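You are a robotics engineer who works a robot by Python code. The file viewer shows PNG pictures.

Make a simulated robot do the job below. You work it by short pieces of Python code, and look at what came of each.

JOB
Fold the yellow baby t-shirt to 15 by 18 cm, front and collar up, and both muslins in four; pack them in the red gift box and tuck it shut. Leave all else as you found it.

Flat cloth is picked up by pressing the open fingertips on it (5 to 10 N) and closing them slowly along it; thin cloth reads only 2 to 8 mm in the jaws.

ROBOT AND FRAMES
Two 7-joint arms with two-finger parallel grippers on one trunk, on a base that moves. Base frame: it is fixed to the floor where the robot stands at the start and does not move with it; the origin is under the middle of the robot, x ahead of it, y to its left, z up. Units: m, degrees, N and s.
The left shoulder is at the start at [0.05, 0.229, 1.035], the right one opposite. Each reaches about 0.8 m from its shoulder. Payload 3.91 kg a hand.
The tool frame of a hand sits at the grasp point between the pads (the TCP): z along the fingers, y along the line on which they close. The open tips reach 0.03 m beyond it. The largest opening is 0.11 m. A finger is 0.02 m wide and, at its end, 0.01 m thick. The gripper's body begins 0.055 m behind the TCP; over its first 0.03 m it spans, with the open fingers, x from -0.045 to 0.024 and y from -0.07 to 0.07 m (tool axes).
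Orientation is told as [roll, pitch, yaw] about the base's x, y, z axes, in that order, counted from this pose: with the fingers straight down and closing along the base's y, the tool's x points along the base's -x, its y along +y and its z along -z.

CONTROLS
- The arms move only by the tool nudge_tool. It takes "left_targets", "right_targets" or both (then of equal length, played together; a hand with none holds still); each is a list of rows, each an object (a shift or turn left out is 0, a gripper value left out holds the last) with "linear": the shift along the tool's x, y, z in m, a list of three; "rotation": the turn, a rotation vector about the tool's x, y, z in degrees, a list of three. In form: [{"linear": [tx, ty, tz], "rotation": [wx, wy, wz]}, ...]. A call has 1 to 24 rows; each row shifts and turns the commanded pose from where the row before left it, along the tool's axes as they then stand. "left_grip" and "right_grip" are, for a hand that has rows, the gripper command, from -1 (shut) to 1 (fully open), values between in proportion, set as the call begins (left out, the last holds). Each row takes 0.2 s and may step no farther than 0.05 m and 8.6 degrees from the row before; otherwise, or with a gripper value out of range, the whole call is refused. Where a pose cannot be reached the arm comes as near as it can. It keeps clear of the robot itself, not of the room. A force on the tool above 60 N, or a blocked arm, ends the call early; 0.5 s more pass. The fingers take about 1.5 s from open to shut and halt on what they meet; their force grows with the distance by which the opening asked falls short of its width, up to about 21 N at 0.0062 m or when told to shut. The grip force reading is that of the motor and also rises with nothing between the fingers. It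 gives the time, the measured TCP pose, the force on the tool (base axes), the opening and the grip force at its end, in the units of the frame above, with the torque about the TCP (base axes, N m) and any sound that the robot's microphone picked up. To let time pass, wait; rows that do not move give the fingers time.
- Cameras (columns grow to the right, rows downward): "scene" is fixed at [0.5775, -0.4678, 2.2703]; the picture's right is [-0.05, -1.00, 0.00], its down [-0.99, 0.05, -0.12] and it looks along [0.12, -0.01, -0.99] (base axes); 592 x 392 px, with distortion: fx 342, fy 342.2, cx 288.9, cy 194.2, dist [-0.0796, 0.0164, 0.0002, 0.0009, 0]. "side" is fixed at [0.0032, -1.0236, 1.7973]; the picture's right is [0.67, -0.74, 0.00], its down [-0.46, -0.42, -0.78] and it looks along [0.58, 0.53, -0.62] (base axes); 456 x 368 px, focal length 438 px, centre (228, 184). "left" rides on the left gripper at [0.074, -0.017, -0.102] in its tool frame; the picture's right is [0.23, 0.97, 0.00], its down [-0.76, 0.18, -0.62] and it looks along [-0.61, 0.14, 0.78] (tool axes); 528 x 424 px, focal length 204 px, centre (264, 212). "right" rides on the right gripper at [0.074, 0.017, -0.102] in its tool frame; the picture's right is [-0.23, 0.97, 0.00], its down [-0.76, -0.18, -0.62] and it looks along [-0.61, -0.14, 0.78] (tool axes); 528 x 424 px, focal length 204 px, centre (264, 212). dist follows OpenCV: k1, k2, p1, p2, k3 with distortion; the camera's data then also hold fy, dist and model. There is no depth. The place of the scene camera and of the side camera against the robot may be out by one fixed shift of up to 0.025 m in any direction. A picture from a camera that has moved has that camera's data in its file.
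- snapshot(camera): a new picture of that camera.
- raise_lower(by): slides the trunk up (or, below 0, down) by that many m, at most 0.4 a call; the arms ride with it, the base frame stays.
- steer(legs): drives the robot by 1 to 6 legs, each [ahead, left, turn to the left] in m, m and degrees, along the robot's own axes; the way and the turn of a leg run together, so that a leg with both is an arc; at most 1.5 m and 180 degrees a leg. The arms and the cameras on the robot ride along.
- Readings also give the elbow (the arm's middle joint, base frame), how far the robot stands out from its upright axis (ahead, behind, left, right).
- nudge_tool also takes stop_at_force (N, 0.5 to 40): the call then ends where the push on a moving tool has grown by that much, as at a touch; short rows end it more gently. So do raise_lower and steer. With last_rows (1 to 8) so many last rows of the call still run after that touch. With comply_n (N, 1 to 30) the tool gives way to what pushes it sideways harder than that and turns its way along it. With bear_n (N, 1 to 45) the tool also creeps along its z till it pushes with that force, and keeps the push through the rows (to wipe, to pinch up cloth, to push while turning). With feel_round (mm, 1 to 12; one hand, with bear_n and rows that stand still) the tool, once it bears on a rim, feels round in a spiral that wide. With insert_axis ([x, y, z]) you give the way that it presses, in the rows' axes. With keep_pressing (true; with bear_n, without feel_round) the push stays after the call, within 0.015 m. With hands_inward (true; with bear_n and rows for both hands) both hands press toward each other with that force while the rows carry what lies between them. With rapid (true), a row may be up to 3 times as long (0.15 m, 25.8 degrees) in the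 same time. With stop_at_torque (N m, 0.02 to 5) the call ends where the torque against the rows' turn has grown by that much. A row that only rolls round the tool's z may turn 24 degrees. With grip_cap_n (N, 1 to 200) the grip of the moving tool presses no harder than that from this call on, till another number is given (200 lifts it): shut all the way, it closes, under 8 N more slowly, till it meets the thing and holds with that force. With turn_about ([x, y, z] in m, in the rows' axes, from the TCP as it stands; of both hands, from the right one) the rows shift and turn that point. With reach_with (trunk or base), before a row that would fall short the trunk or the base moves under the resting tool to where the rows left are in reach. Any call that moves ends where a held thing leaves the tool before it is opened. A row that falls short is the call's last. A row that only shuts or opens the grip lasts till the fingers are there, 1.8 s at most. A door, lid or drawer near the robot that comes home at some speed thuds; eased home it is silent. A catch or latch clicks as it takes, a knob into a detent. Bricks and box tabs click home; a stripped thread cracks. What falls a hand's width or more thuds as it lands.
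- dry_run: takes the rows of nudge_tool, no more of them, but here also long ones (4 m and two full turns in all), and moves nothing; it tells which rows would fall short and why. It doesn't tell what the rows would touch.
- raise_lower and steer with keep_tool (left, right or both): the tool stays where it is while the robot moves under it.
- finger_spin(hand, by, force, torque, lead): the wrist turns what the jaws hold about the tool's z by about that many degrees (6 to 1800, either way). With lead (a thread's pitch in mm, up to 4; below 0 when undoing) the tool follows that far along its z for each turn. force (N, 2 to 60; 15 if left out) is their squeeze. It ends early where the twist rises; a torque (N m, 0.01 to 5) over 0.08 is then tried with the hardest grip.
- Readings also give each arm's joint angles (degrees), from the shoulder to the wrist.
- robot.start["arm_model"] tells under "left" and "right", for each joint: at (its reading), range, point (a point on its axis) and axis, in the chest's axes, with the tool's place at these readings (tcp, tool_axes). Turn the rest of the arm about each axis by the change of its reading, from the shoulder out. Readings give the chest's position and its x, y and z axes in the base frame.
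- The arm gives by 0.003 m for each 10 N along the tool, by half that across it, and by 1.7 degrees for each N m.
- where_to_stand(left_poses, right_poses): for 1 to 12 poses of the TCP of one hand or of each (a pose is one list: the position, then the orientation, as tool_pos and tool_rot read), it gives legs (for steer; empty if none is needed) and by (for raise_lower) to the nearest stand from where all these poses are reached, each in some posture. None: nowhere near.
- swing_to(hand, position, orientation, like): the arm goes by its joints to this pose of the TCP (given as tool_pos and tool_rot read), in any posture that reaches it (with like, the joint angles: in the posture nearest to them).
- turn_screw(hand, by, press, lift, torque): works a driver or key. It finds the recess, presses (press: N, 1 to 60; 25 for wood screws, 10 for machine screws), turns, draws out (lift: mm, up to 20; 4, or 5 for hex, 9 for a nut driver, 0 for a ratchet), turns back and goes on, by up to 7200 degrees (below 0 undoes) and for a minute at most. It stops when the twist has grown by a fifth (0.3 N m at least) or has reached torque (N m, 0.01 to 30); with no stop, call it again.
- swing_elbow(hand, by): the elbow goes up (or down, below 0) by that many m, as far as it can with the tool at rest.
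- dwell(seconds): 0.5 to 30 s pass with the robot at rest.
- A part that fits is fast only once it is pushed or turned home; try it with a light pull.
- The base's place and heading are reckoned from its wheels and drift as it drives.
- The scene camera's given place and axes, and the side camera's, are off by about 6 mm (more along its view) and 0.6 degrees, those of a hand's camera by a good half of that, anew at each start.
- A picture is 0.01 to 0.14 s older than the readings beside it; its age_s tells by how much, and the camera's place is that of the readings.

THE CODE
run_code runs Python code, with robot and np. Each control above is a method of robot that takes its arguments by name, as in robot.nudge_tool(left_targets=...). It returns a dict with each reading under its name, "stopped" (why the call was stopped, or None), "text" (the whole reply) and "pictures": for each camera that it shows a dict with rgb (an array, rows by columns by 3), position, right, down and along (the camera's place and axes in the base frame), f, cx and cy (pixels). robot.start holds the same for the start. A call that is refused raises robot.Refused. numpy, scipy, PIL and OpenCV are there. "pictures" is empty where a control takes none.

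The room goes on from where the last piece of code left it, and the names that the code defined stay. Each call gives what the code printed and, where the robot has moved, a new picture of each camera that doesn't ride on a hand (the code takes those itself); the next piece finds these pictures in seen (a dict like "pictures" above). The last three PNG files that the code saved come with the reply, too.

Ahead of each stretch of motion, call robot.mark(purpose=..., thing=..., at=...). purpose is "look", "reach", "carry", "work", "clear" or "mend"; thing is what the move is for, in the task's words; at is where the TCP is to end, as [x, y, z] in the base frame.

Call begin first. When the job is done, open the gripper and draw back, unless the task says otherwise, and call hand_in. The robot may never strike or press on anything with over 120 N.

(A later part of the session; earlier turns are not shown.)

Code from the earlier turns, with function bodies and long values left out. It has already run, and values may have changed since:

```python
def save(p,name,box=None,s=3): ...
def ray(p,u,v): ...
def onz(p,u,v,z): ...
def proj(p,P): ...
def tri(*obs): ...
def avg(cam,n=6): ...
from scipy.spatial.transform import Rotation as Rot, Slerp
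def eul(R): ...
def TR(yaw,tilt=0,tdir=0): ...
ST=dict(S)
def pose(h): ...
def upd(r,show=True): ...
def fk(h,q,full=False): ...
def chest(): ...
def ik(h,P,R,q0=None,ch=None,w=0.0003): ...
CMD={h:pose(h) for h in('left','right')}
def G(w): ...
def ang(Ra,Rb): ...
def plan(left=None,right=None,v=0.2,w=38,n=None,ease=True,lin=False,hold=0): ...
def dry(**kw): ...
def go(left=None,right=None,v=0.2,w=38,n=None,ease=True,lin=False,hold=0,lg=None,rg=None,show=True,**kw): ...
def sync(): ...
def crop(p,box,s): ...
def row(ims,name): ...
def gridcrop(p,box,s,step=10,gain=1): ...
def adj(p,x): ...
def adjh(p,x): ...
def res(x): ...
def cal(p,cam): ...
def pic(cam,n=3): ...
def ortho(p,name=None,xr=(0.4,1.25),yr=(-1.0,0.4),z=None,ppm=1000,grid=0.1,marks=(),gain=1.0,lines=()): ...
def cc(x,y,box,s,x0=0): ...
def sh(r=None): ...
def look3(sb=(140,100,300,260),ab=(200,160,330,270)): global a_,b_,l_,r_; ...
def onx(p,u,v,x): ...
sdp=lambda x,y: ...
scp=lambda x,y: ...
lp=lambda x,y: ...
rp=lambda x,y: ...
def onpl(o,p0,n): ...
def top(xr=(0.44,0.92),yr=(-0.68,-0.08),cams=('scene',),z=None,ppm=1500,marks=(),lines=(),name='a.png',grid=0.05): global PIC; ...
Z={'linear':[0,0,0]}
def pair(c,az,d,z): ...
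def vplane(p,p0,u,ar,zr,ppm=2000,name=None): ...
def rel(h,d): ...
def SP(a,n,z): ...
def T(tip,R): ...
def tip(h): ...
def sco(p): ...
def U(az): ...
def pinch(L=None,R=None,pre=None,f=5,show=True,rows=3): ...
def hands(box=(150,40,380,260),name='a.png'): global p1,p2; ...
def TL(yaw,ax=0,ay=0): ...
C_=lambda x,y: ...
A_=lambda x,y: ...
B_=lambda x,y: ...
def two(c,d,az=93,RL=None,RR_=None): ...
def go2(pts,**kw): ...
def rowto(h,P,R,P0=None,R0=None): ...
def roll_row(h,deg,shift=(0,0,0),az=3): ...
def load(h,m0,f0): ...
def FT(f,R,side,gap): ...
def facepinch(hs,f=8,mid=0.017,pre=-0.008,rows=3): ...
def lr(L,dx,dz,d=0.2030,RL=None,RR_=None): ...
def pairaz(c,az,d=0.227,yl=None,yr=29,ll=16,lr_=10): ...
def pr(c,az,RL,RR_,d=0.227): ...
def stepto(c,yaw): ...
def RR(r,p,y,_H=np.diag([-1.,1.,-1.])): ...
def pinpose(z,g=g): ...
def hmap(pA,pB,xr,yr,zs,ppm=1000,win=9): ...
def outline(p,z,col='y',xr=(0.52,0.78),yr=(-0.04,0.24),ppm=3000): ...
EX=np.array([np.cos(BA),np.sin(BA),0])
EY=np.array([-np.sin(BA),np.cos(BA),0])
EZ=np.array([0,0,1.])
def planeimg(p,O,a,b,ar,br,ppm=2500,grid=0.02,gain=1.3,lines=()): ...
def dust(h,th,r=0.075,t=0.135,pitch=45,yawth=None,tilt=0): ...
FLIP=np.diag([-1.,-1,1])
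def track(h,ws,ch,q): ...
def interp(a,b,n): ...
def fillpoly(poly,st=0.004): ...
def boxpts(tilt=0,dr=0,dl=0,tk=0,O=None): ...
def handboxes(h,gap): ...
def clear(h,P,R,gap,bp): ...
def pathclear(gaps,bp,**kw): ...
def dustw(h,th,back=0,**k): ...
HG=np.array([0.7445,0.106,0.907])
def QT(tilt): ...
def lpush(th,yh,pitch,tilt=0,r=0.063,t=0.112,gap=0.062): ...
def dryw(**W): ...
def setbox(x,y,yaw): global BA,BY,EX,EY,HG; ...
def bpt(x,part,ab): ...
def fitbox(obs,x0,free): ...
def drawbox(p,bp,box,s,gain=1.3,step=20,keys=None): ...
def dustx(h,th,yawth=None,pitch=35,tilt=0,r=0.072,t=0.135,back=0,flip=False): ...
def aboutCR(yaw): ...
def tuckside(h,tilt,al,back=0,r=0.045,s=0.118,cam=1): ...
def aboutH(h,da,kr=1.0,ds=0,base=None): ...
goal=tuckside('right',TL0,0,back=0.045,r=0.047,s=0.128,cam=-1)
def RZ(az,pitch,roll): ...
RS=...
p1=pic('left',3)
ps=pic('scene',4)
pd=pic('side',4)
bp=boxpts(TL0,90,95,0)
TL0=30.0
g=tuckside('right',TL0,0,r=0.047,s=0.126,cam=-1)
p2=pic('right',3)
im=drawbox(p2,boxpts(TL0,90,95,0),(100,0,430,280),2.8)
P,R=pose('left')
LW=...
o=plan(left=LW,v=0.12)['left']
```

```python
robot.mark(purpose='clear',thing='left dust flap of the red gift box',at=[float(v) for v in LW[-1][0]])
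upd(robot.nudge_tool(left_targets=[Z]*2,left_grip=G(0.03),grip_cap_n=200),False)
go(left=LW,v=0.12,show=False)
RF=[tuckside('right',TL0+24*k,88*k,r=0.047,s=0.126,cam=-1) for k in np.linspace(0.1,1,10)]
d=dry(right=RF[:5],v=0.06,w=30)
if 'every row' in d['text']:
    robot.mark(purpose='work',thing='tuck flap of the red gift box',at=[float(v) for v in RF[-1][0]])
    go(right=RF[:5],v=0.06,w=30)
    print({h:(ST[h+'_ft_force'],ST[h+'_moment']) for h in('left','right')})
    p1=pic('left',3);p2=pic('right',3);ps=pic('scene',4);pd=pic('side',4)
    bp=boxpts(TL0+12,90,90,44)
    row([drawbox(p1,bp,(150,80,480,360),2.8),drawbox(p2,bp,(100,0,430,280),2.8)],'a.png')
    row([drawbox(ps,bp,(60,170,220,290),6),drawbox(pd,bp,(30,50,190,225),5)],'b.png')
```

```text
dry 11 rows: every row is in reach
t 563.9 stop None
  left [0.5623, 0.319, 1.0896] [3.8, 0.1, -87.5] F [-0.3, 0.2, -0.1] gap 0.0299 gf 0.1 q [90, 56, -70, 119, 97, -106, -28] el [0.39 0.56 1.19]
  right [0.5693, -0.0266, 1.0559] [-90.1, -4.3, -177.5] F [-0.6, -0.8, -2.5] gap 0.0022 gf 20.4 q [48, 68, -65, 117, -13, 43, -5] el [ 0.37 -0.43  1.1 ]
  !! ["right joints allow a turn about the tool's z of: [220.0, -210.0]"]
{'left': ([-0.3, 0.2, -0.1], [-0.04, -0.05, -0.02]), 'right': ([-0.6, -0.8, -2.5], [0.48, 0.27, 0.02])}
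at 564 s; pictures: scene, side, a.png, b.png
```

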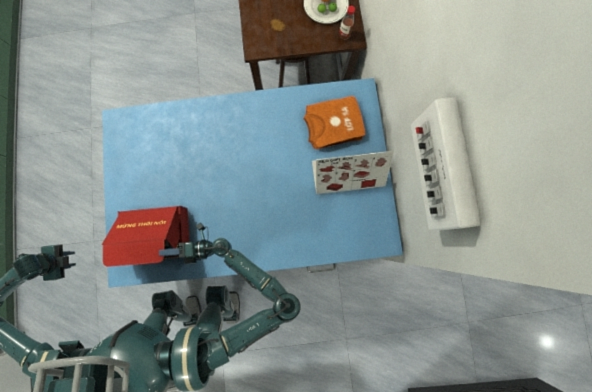

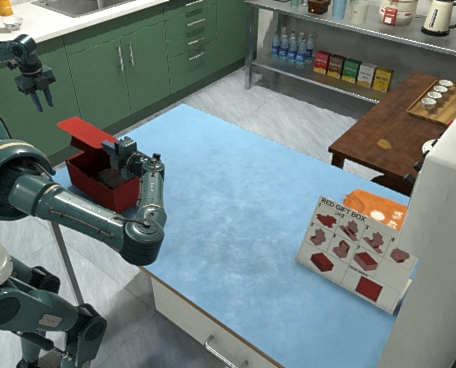

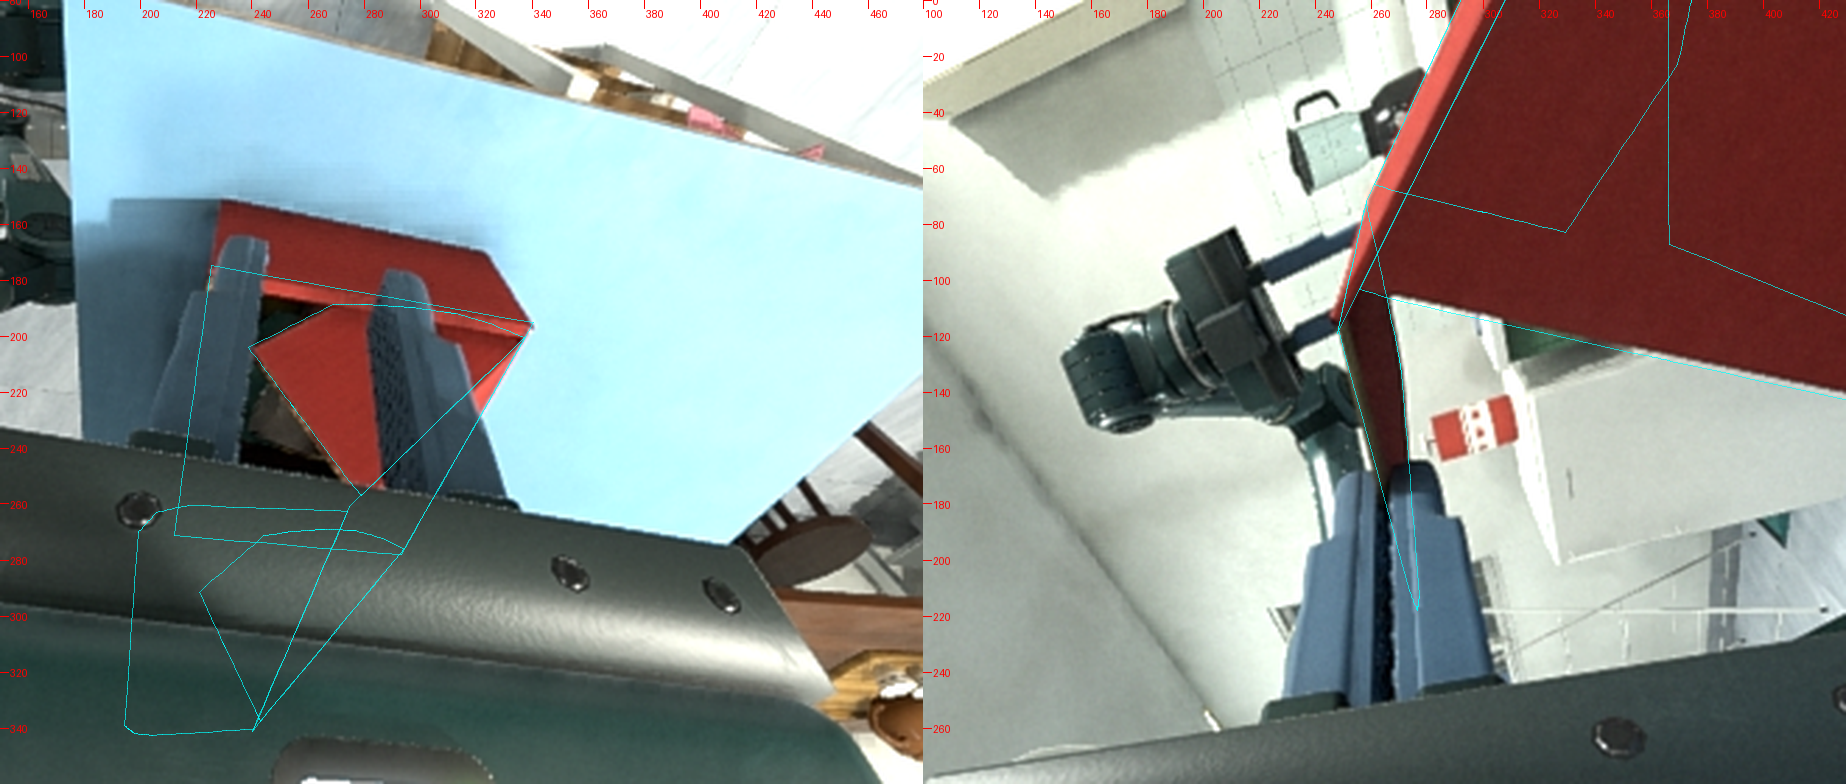

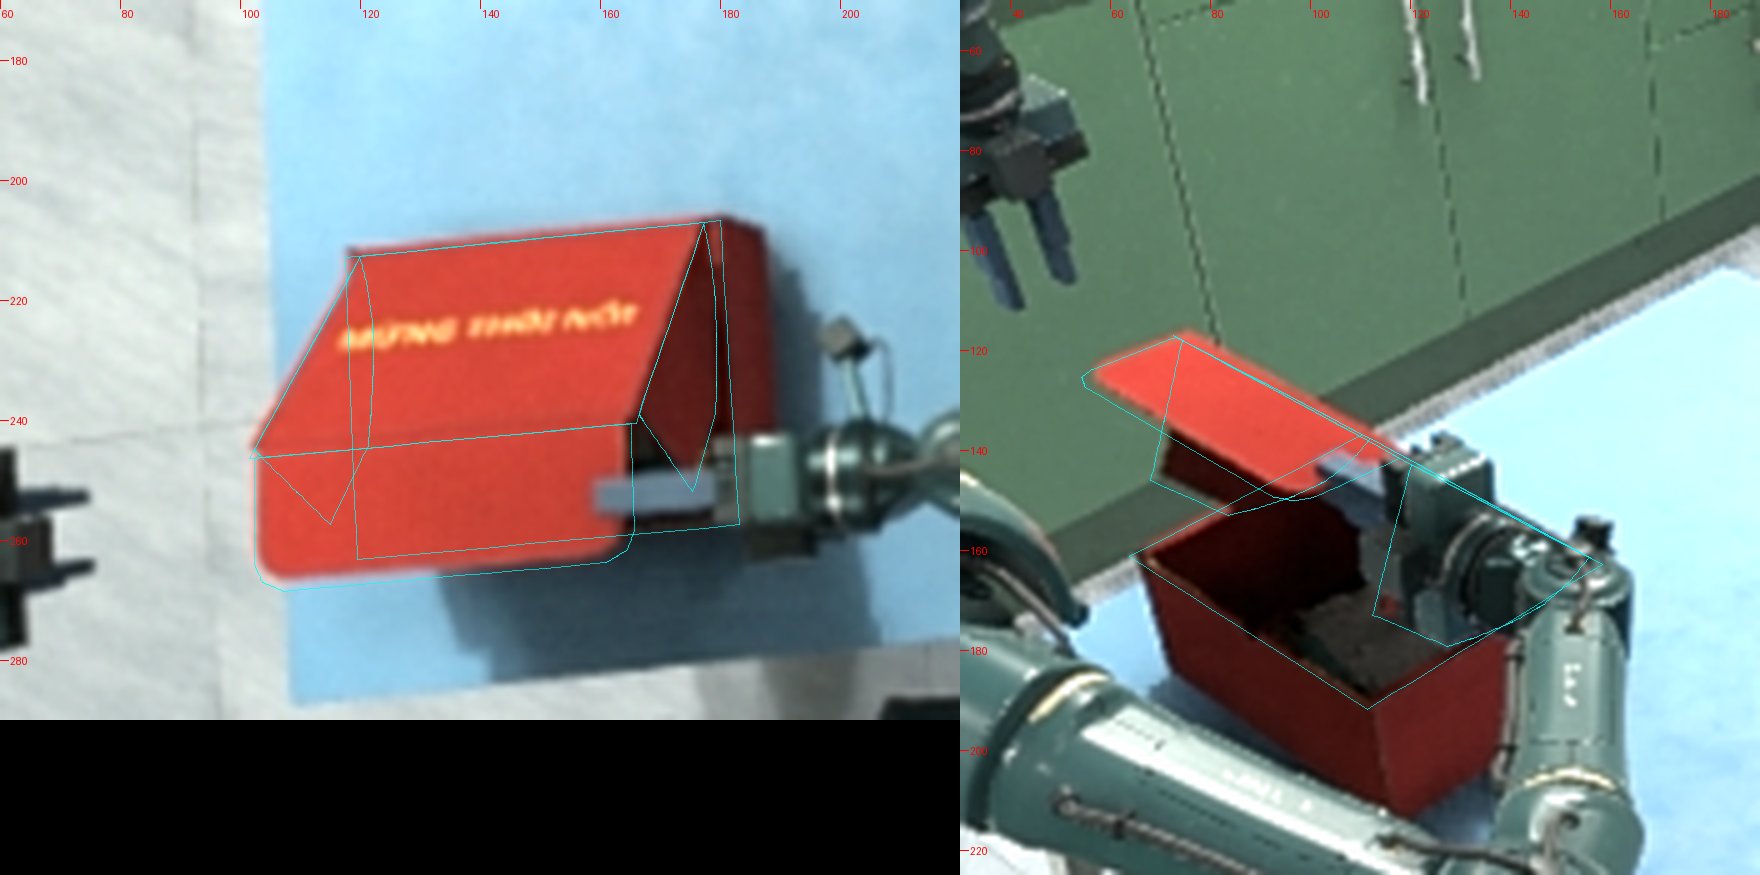

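```python
d=dry(right=RF[5:],v=0.06,w=30)
if 'every row' in d['text']:
    go(right=RF[5:],v=0.06,w=30)
    print({h:(ST[h+'_ft_force'],ST[h+'_moment']) for h in('left','right')})
    p1=pic('left',3);p2=pic('right',3);ps=pic('scene',4);pd=pic('side',4)
    bp=boxpts(TL0+24,90,90,88)
    row([drawbox(p1,bp,(190,120,370,280),5),drawbox(p2,bp,(150,0,480,280),2.8)],'a.png')
    row([drawbox(ps,bp,(60,170,220,290),6),drawbox(pd,bp,(30,80,190,225),5)],'b.png')
```

```text
dry 11 rows: every row is in reach
t 566.4 stop None
  left [0.5624, 0.319, 1.0895] [3.8, 0.1, -87.5] F [-0.4, 0.1, -0.1] gap 0.0299 gf 0.2 q [90, 56, -70, 119, 97, -106, -28] el [0.39 0.56 1.19]
  right [0.559, -0.0266, 0.9866] [-89.9, 51.7, -177.7] F [0.0, -0.4, -3.2] gap 0.0022 gf 20.5 q [30, 63, -55, 112, -20, 46, -66] el [ 0.36 -0.42  1.05]
  !! ["right joints allow a turn about the tool's z of: [280.0, -140.0]"]
{'left': ([-0.4, 0.1, -0.1], [-0.02, -0.06, -0.02]), 'right': ([0.0, -0.4, -3.2], [0.41, 0.22, 0.03])}
at 566 s; pictures: scene, side, a.png, b.png
```

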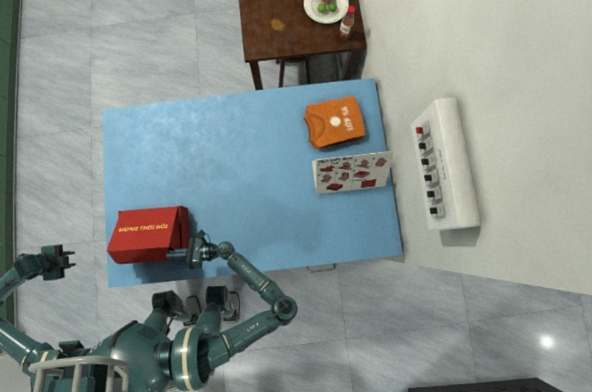

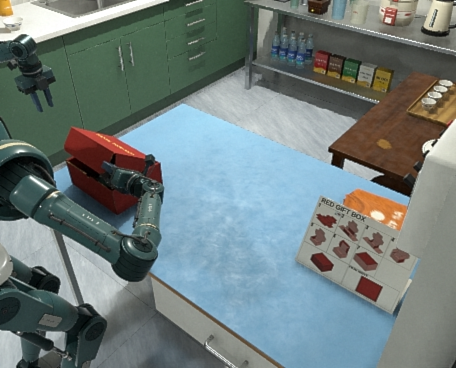

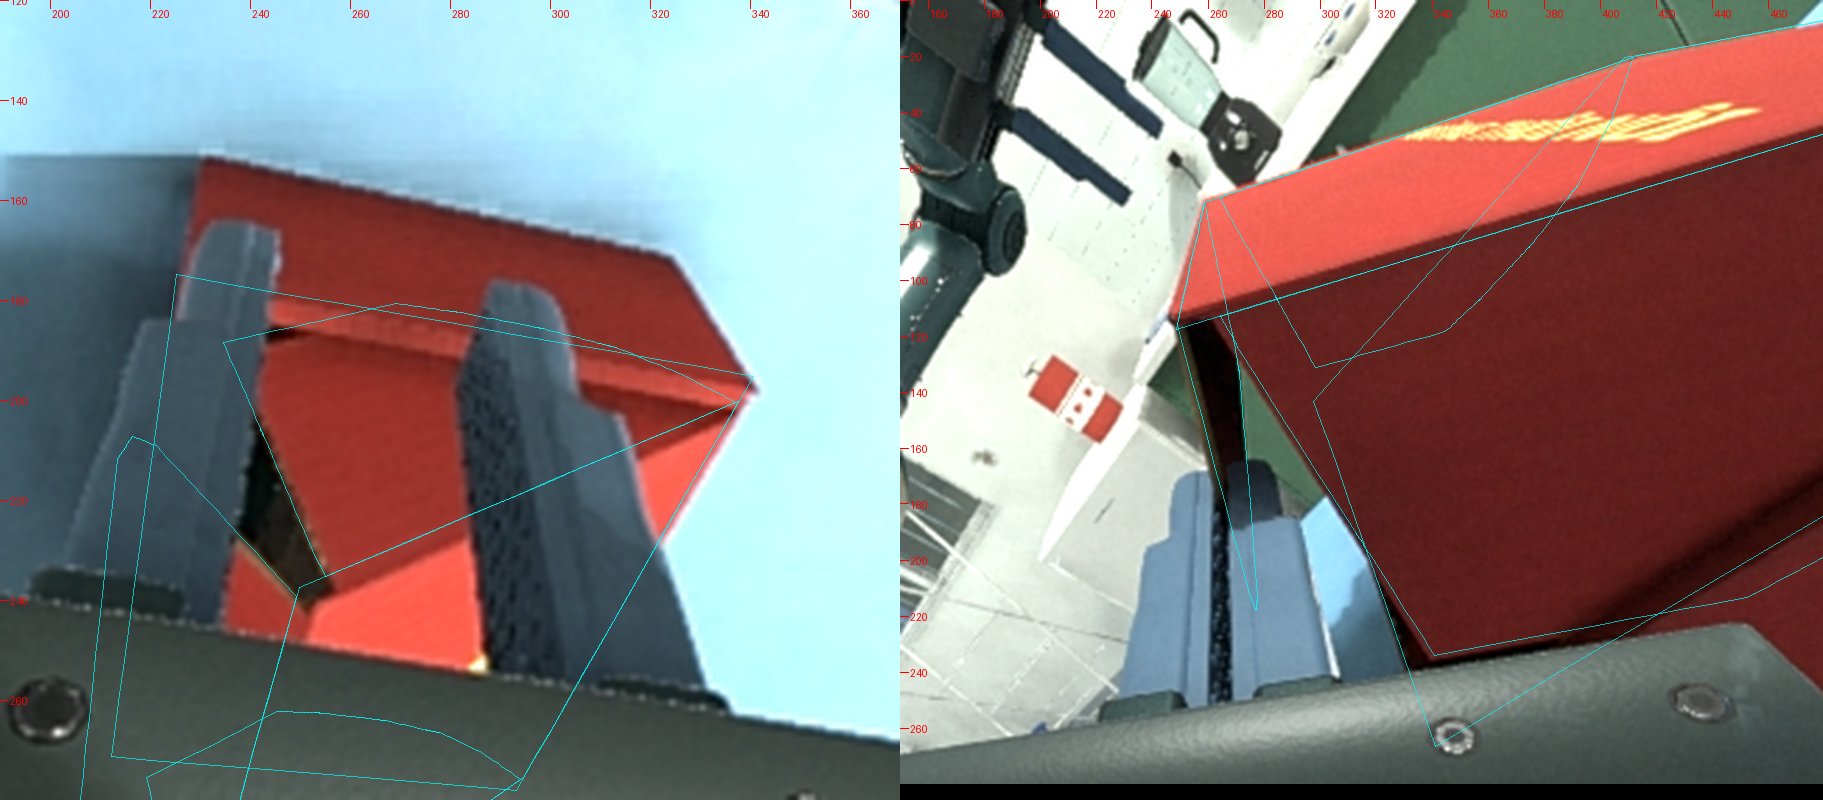

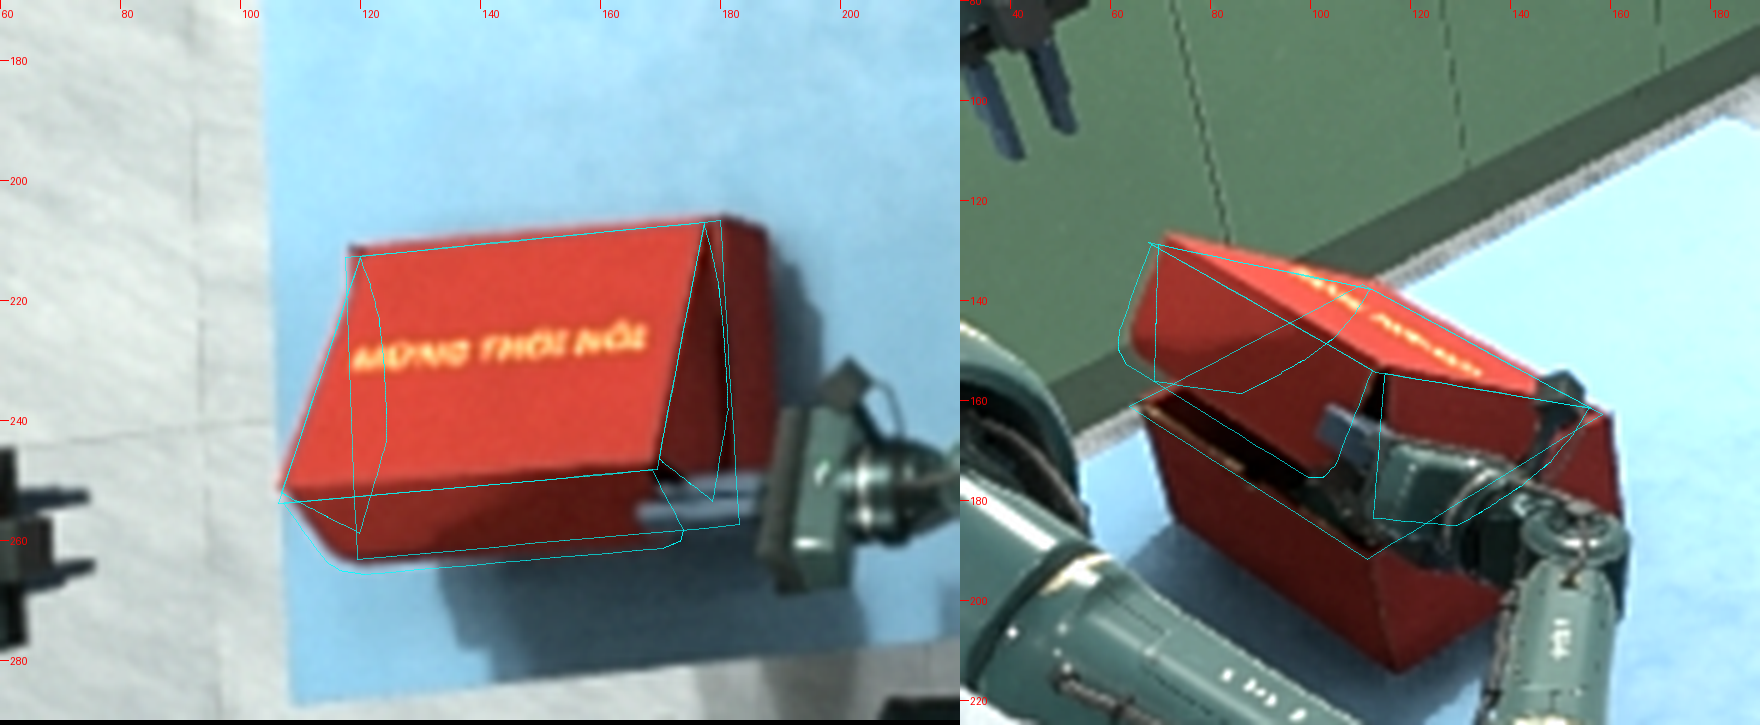

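```python
p2=pic('right',6)
gridcrop(p2,(0,0,528,424),2.6,20,1.5).save('a.png')
gridcrop(p2,(220,60,380,250),6,10,2.0).save('b.png')
P,R=pose('right')
def tooluv(p,u,v,axis,val,h='right'):
    P,R=pose(h);o,d=ray(p,u,v);o=R.T@(o-P);d=R.T@d;return (o+d*(val-o[axis])/d[axis]).round(4)
for uv in((283,166),(283,184),(291,185),(267,165),(267,240),(305,240),(246,172),(246,193),(237,195),(260,170)): print(uv,tooluv(p2,*uv,0,0.01))
```

```text
(283, 166) [0.01   0.0118 0.0237]
(283, 184) [0.01   0.0102 0.0018]
(291, 185) [ 0.01    0.0145 -0.0009]
(267, 165) [0.01   0.0012 0.0302]
(267, 240) [ 0.01    0.0005 -0.0394]
(305, 240) [ 0.01    0.0158 -0.0428]
(246, 172) [ 0.01   -0.0134  0.0265]
(246, 193) [ 0.01   -0.0115  0.0001]
(237, 195) [ 0.01   -0.0169 -0.0001]
(260, 170) [ 0.01   -0.0036  0.0251]
at 566 s; pictures: a.png, b.png
```

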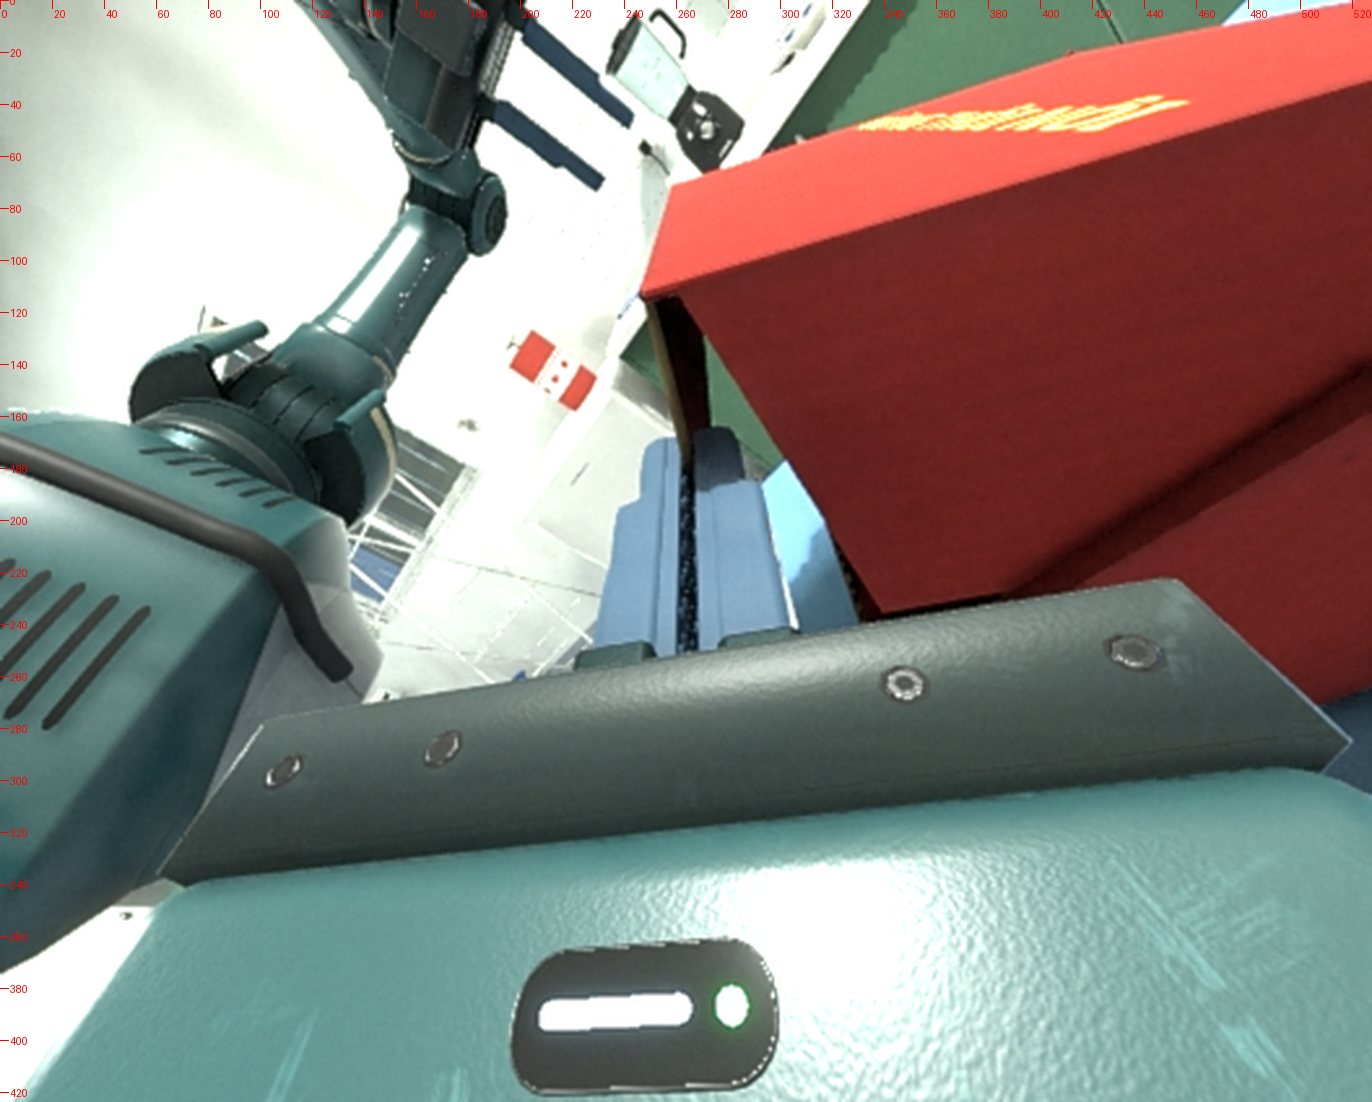

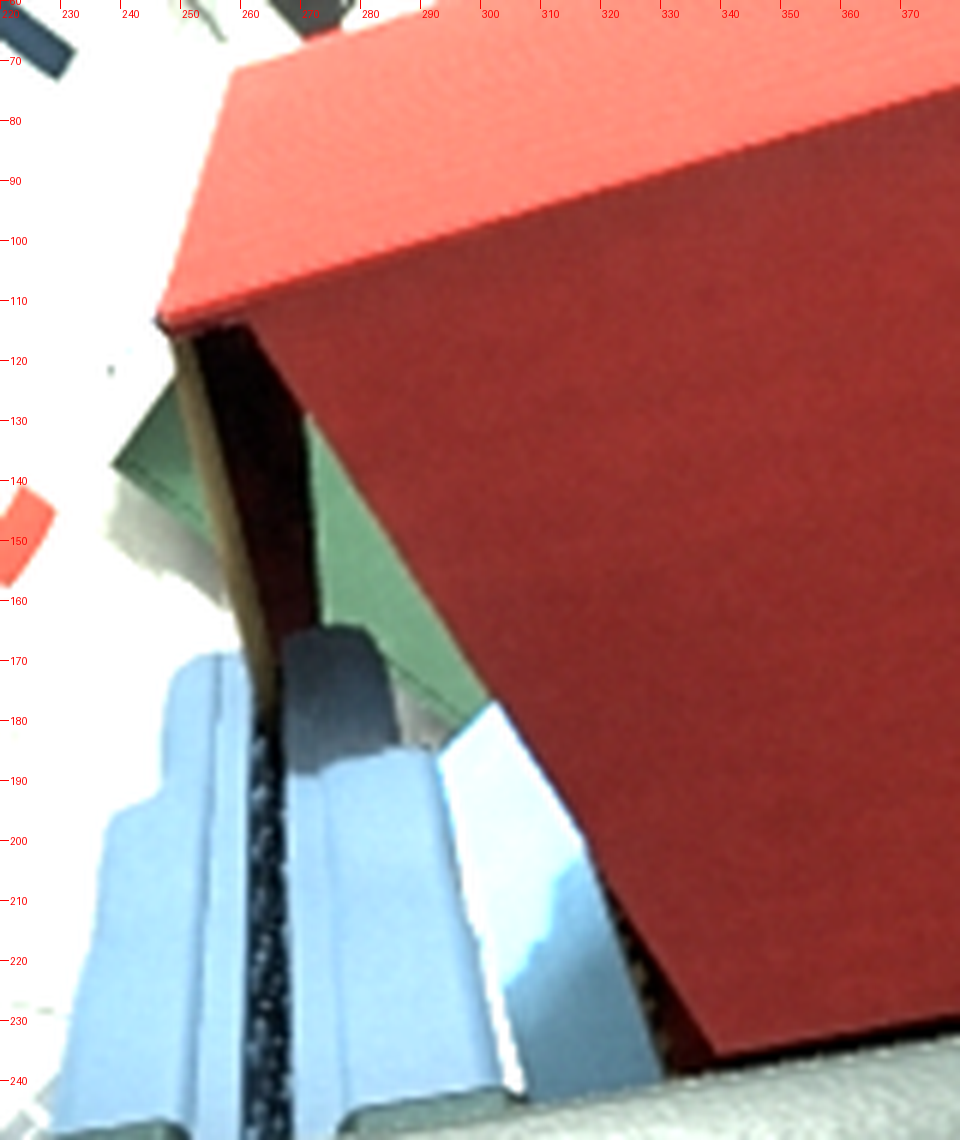

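```python
for zt in(0.007,0.010,0.013):
    c=tooluv(p2,248.5,114.5,2,zt);a=tooluv(p2,261.5,114,2,zt);b=tooluv(p2,339,236,2,zt)
    e=(b-a)[:2];L_=np.linalg.norm(e);e/=L_;n=np.array([e[1],-e[0]]);n*=np.sign(n@(np.array([0,0])-a[:2]))
    print('zt',zt,'crease',c,'edge',a,b,'len',L_.round(4))
    l1=tooluv(p2,248.5,114.5,2,zt);l2=tooluv(p2,380,76,2,zt);v=(l2-l1)[:2];print('   lid dir angle',np.degrees(np.arctan2(v[1],v[0])).round(1),'tuck dir',np.degrees(np.arctan2(-c[1],c[0])).round(1))
    for da in(0,10,14,17,20):
        t=np.radians(-da);M=np.array([[np.cos(t),-np.sin(t)],[np.sin(t),np.cos(t)]])
        print('   ',da,[round(float(n@(c[:2]+M@(np.array(q)-c[:2])-a[:2])),4) for q in((0.01,0.0118),(-0.01,0.0118))])
p1=pic('left',6);ps=pic('scene',6);pd=pic('side',6)
row([gridcrop(ps,(100,195,200,275),9,10,1.3),gridcrop(pd,(55,120,170,220),8,10,1.5)],'a.png')
```

```text
zt 0.007 crease [0.0486 0.0006 0.007 ] edge [0.0474 0.0068 0.007 ] [-0.0459  0.0423  0.007 ] len 0.0998
   lid dir angle 88.3 tuck dir -0.7
    0 [0.0086, 0.0157]
    10 [0.0016, 0.0054]
    14 [-0.0012, 0.0012]
    17 [-0.0032, -0.0019]
    20 [-0.0053, -0.005]
zt 0.01 crease [0.048  0.0003 0.01  ] edge [0.0467 0.0066 0.01  ] [-0.0493  0.0432  0.01  ] len 0.1027
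   lid dir angle 88.3 tuck dir -0.4
    0 [0.0082, 0.0153]
    10 [0.0013, 0.0051]
    14 [-0.0014, 0.0009]
    17 [-0.0035, -0.0021]
    20 [-0.0055, -0.0052]
zt 0.013 crease [ 0.0473 -0.0001  0.013 ] edge [0.046  0.0064 0.013 ] [-0.0526  0.044   0.013 ] len 0.1055
   lid dir angle 88.3 tuck dir 0.1
    0 [0.0078, 0.0149]
    10 [0.001, 0.0047]
    14 [-0.0017, 0.0007]
    17 [-0.0037, -0.0024]
    20 [-0.0057, -0.0054]
at 566 s; pictures: a.png
```

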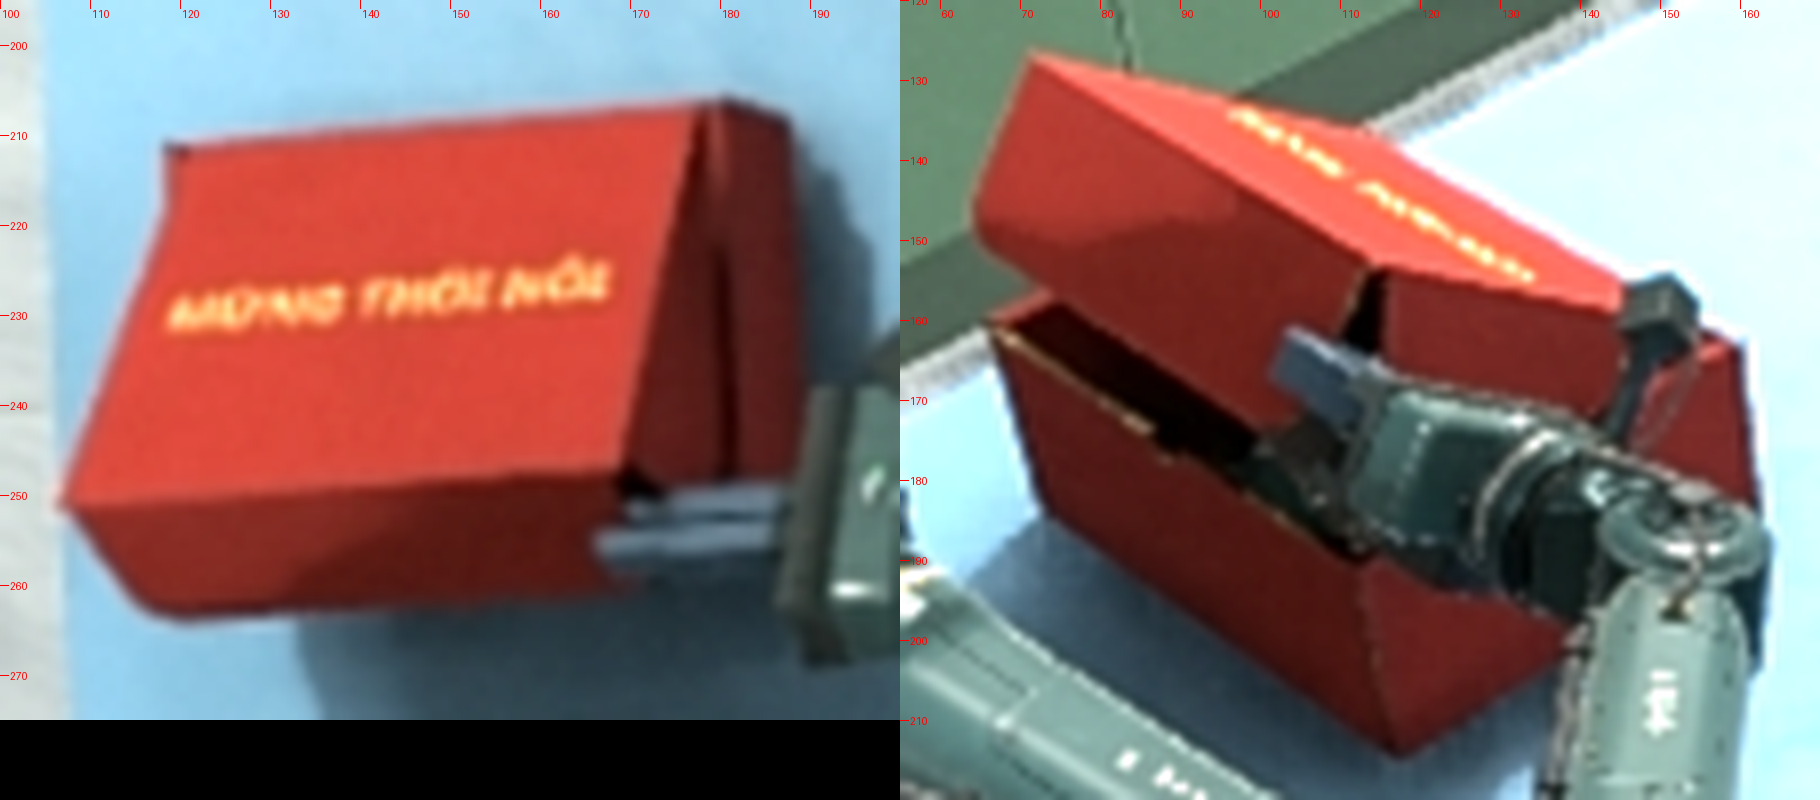

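```python
_T=fillpoly([(-0.115,0),(0.115,0),(0.115,0.059),(0.11,0.070),(0.097,0.076),(-0.097,0.076),(-0.11,0.070),(-0.115,0.059)])
def vblock(tilt,al,g=0.066,r=0.055,s=0.0,back=0,th=0.0015):
    Q=QT(tilt);Q2=QT(tilt+al);C=HG+Q@(0.198*EZ)+s*EY
    Lw=C+Q2@(r*EZ+th*EX)
    a=brentq(lambda a:np.linalg.norm(C+Q@(-a*EZ+th*EX)-Lw)-g,0.01,0.09);Up=C+Q@(-a*EZ+th*EX)
    y=(Up-Lw)/g;xx=EY;z=np.cross(xx,y);R=np.stack([xx,y,z],1)
    return T((Up+Lw)/2-z*back,R)
from scipy.optimize import brentq
v0=vblock(63,98);print(v0[0],v0[1].round(2),pose('left')[1].round(2))
RG=[tuckside('right',tl,al,r=0.047,s=0.126,cam=-1) for tl,al in((57,92),(60,95.5),(63,98))]
pre=vblock(63,98,back=0.02)
LV=[(np.array([0.545,0.25,1.085]),TR(-87.8,10,2)),(np.array([0.535,0.15,1.05]),TR(-87.8,24,2)),pre]
sync();CMD['right']=RF[-1]
o=plan(left=LV,v=0.11)['left'];n=len(o[1])
for i in range(0,n,2): print(i,o[1][i].round(3),clear('left',o[1][i],o[2][i],0.066,boxpts(54,90,90,88)),clear('left',o[1][i],o[2][i],0.066,boxpts(63,90,90,98))['tk'])
print(clear('left',*pre,0.066,boxpts(63,90,90,98)),clear('right',*RG[-1],0.003,boxpts(63,90,90,98)))
dryw(left=LV+[v0,vblock(64,104),vblock(71.5,103)]);dryw(right=RG)
for x_ in track('left',LV+[v0,vblock(64,104),vblock(71.5,103)],None,np.array(ST['left_joint angles'])): print(x_)
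print(clear('left',*vblock(71.5,103),0.066,boxpts(71.5,90,90,103)))
```

```text
[0.56047811 0.09946901 0.9881601 ] [[-0.04  0.85  0.52]
 [ 1.    0.03  0.02]
 [ 0.    0.52 -0.85]] [[-0.04  1.    0.07]
 [ 1.    0.04  0.  ]
 [ 0.    0.07 -1.  ]]
0 [0.562 0.319 1.09 ] {'lid': (0.102, 'f+'), 'dr': (0.319, 'body'), 'dl': (0.102, 'f+'), 'tk': (0.104, 'f+'), 'wall': (0.171, 'f-')} (0.115, 'f-')
2 [0.553 0.289 1.088] {'lid': (0.074, 'f+'), 'dr': (0.292, 'body'), 'dl': (0.076, 'f+'), 'tk': (0.077, 'f+'), 'wall': (0.157, 'f-')} (0.094, 'f-')
4 [0.545 0.249 1.085] {'lid': (0.044, 'f+'), 'dr': (0.257, 'body'), 'dl': (0.048, 'f+'), 'tk': (0.046, 'f+'), 'wall': (0.144, 'f-')} (0.072, 'f+')
6 [0.539 0.209 1.076] {'lid': (0.032, 'f+'), 'dr': (0.221, 'body'), 'dl': (0.038, 'f+'), 'tk': (0.032, 'f+'), 'wall': (0.133, 'f-')} (0.061, 'f+')
8 [0.536 0.17  1.06 ] {'lid': (0.021, 'f+'), 'dr': (0.181, 'f+'), 'dl': (0.046, 'f+'), 'tk': (0.021, 'f+'), 'wall': (0.115, 'f-')} (0.049, 'f+')
10 [0.536 0.136 1.041] {'lid': (0.006, 'f+'), 'dr': (0.146, 'f+'), 'dl': (0.072, 'f+'), 'tk': (0.006, 'f+'), 'wall': (0.094, 'f-')} (0.034, 'f+')
12 [0.547 0.106 1.013] {'lid': (0.0, 'f+'), 'dr': (0.107, 'body'), 'dl': (0.1, 'F+'), 'tk': (0.0, 'f+'), 'wall': (0.061, 'f-')} (0.023, 'f-')
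{'lid': (0.012, 'f+'), 'dr': (0.107, 'body'), 'dl': (0.104, 'cam'), 'tk': (0.017, 'f-'), 'wall': (0.052, 'f-')} {'lid': (0.032, 'F+'), 'dr': (0.001, 'f+'), 'dl': (0.214, 'f+'), 'tk': (0.001, 'f+'), 'wall': (0.027, 'F+')}
every row is in reach
every row is in reach
(array([  91.,   47.,  -71.,  127.,   93., -103.,  -12.]), 0.0, 0.0, array([0.43, 0.53, 1.19]))
(array([  89.,   27.,  -79.,  132.,   73., -103.,    9.]), 0.0, 0.0, array([0.5 , 0.44, 1.18]))
(array([  86.,   17.,  -89.,  127.,   57., -102.,   15.]), 0.0, 0.0, array([0.52, 0.39, 1.16]))
(array([ 84.,  17., -91., 125.,  54., -99.,  14.]), 0.0, 0.0, array([0.52, 0.39, 1.15]))
(array([ 84.,  17., -92., 124.,  53., -98.,  13.]), 0.0, 0.0, array([0.52, 0.39, 1.15]))
(array([  82.,   16.,  -99.,  127.,   41., -100.,   19.]), 0.0, 0.0, array([0.52, 0.38, 1.13]))
{'lid': (0.002, 'f+'), 'dr': (0.09, 'body'), 'dl': (0.08, 'cam'), 'tk': (0.002, 'f-'), 'wall': (0.004, 'f-')}
at 566 s; pictures: scene, side
```

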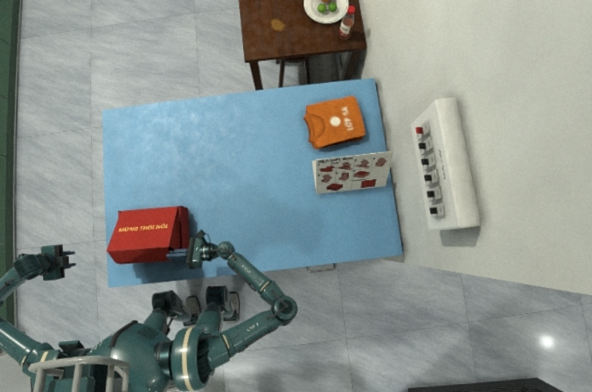

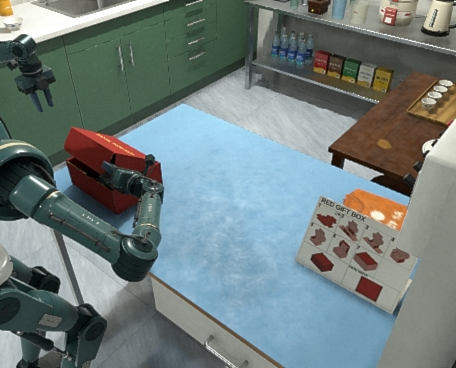

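```python
wr=[RG[1],RG[2],RG[2]]
d=dry(left=LV,right=wr,v=0.11,w=25)
if 'every row' in d['text']:
    robot.mark(purpose='reach',thing='lid and tuck flap of the red gift box',at=[float(v) for v in v0[0]])
    go(left=LV,right=wr,v=0.11,w=25,lg=0.066)
    print({h:(ST[h+'_ft_force'],ST[h+'_moment']) for h in('left','right')})
    p1=pic('left',4);p2=pic('right',4);ps=pic('scene',4);pd=pic('side',4)
    bp=boxpts(63,90,90,98)
    row([drawbox(p1,bp,(100,0,430,280),2.8),drawbox(p2,bp,(150,0,480,280),2.8)],'a.png')
    row([drawbox(ps,bp,(90,180,220,290),7),drawbox(pd,bp,(40,100,180,225),6)],'b.png')
```

```text
dry 13 rows: every row is in reach
t 569.4 stop None
  left [0.5498, 0.0991, 1.0053] [31.4, 0.1, -87.8] F [-1.6, -0.5, 0.5] gap 0.0659 gf 0.0 q [90, 16, -93, 127, 59, -98, 18] el [0.52 0.39 1.18]
  right [0.5571, -0.027, 0.9525] [-89.8, 70.6, -177.9] F [0.2, -0.4, -3.5] gap 0.0022 gf 21.2 q [23, 59, -51, 108, -24, 48, -87] el [ 0.34 -0.41  1.03]
  !! ["left joints allow a turn about the tool's z of: [200.0, -170.0]", "right joints allow a turn about the tool's z of: [310.0, -110.0]"]
{'left': ([-1.6, -0.5, 0.5], [0.05, -0.15, 0.02]), 'right': ([0.2, -0.4, -3.5], [0.5, 0.22, -0.05])}
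at 569 s; pictures: scene, side, a.png, b.png
```

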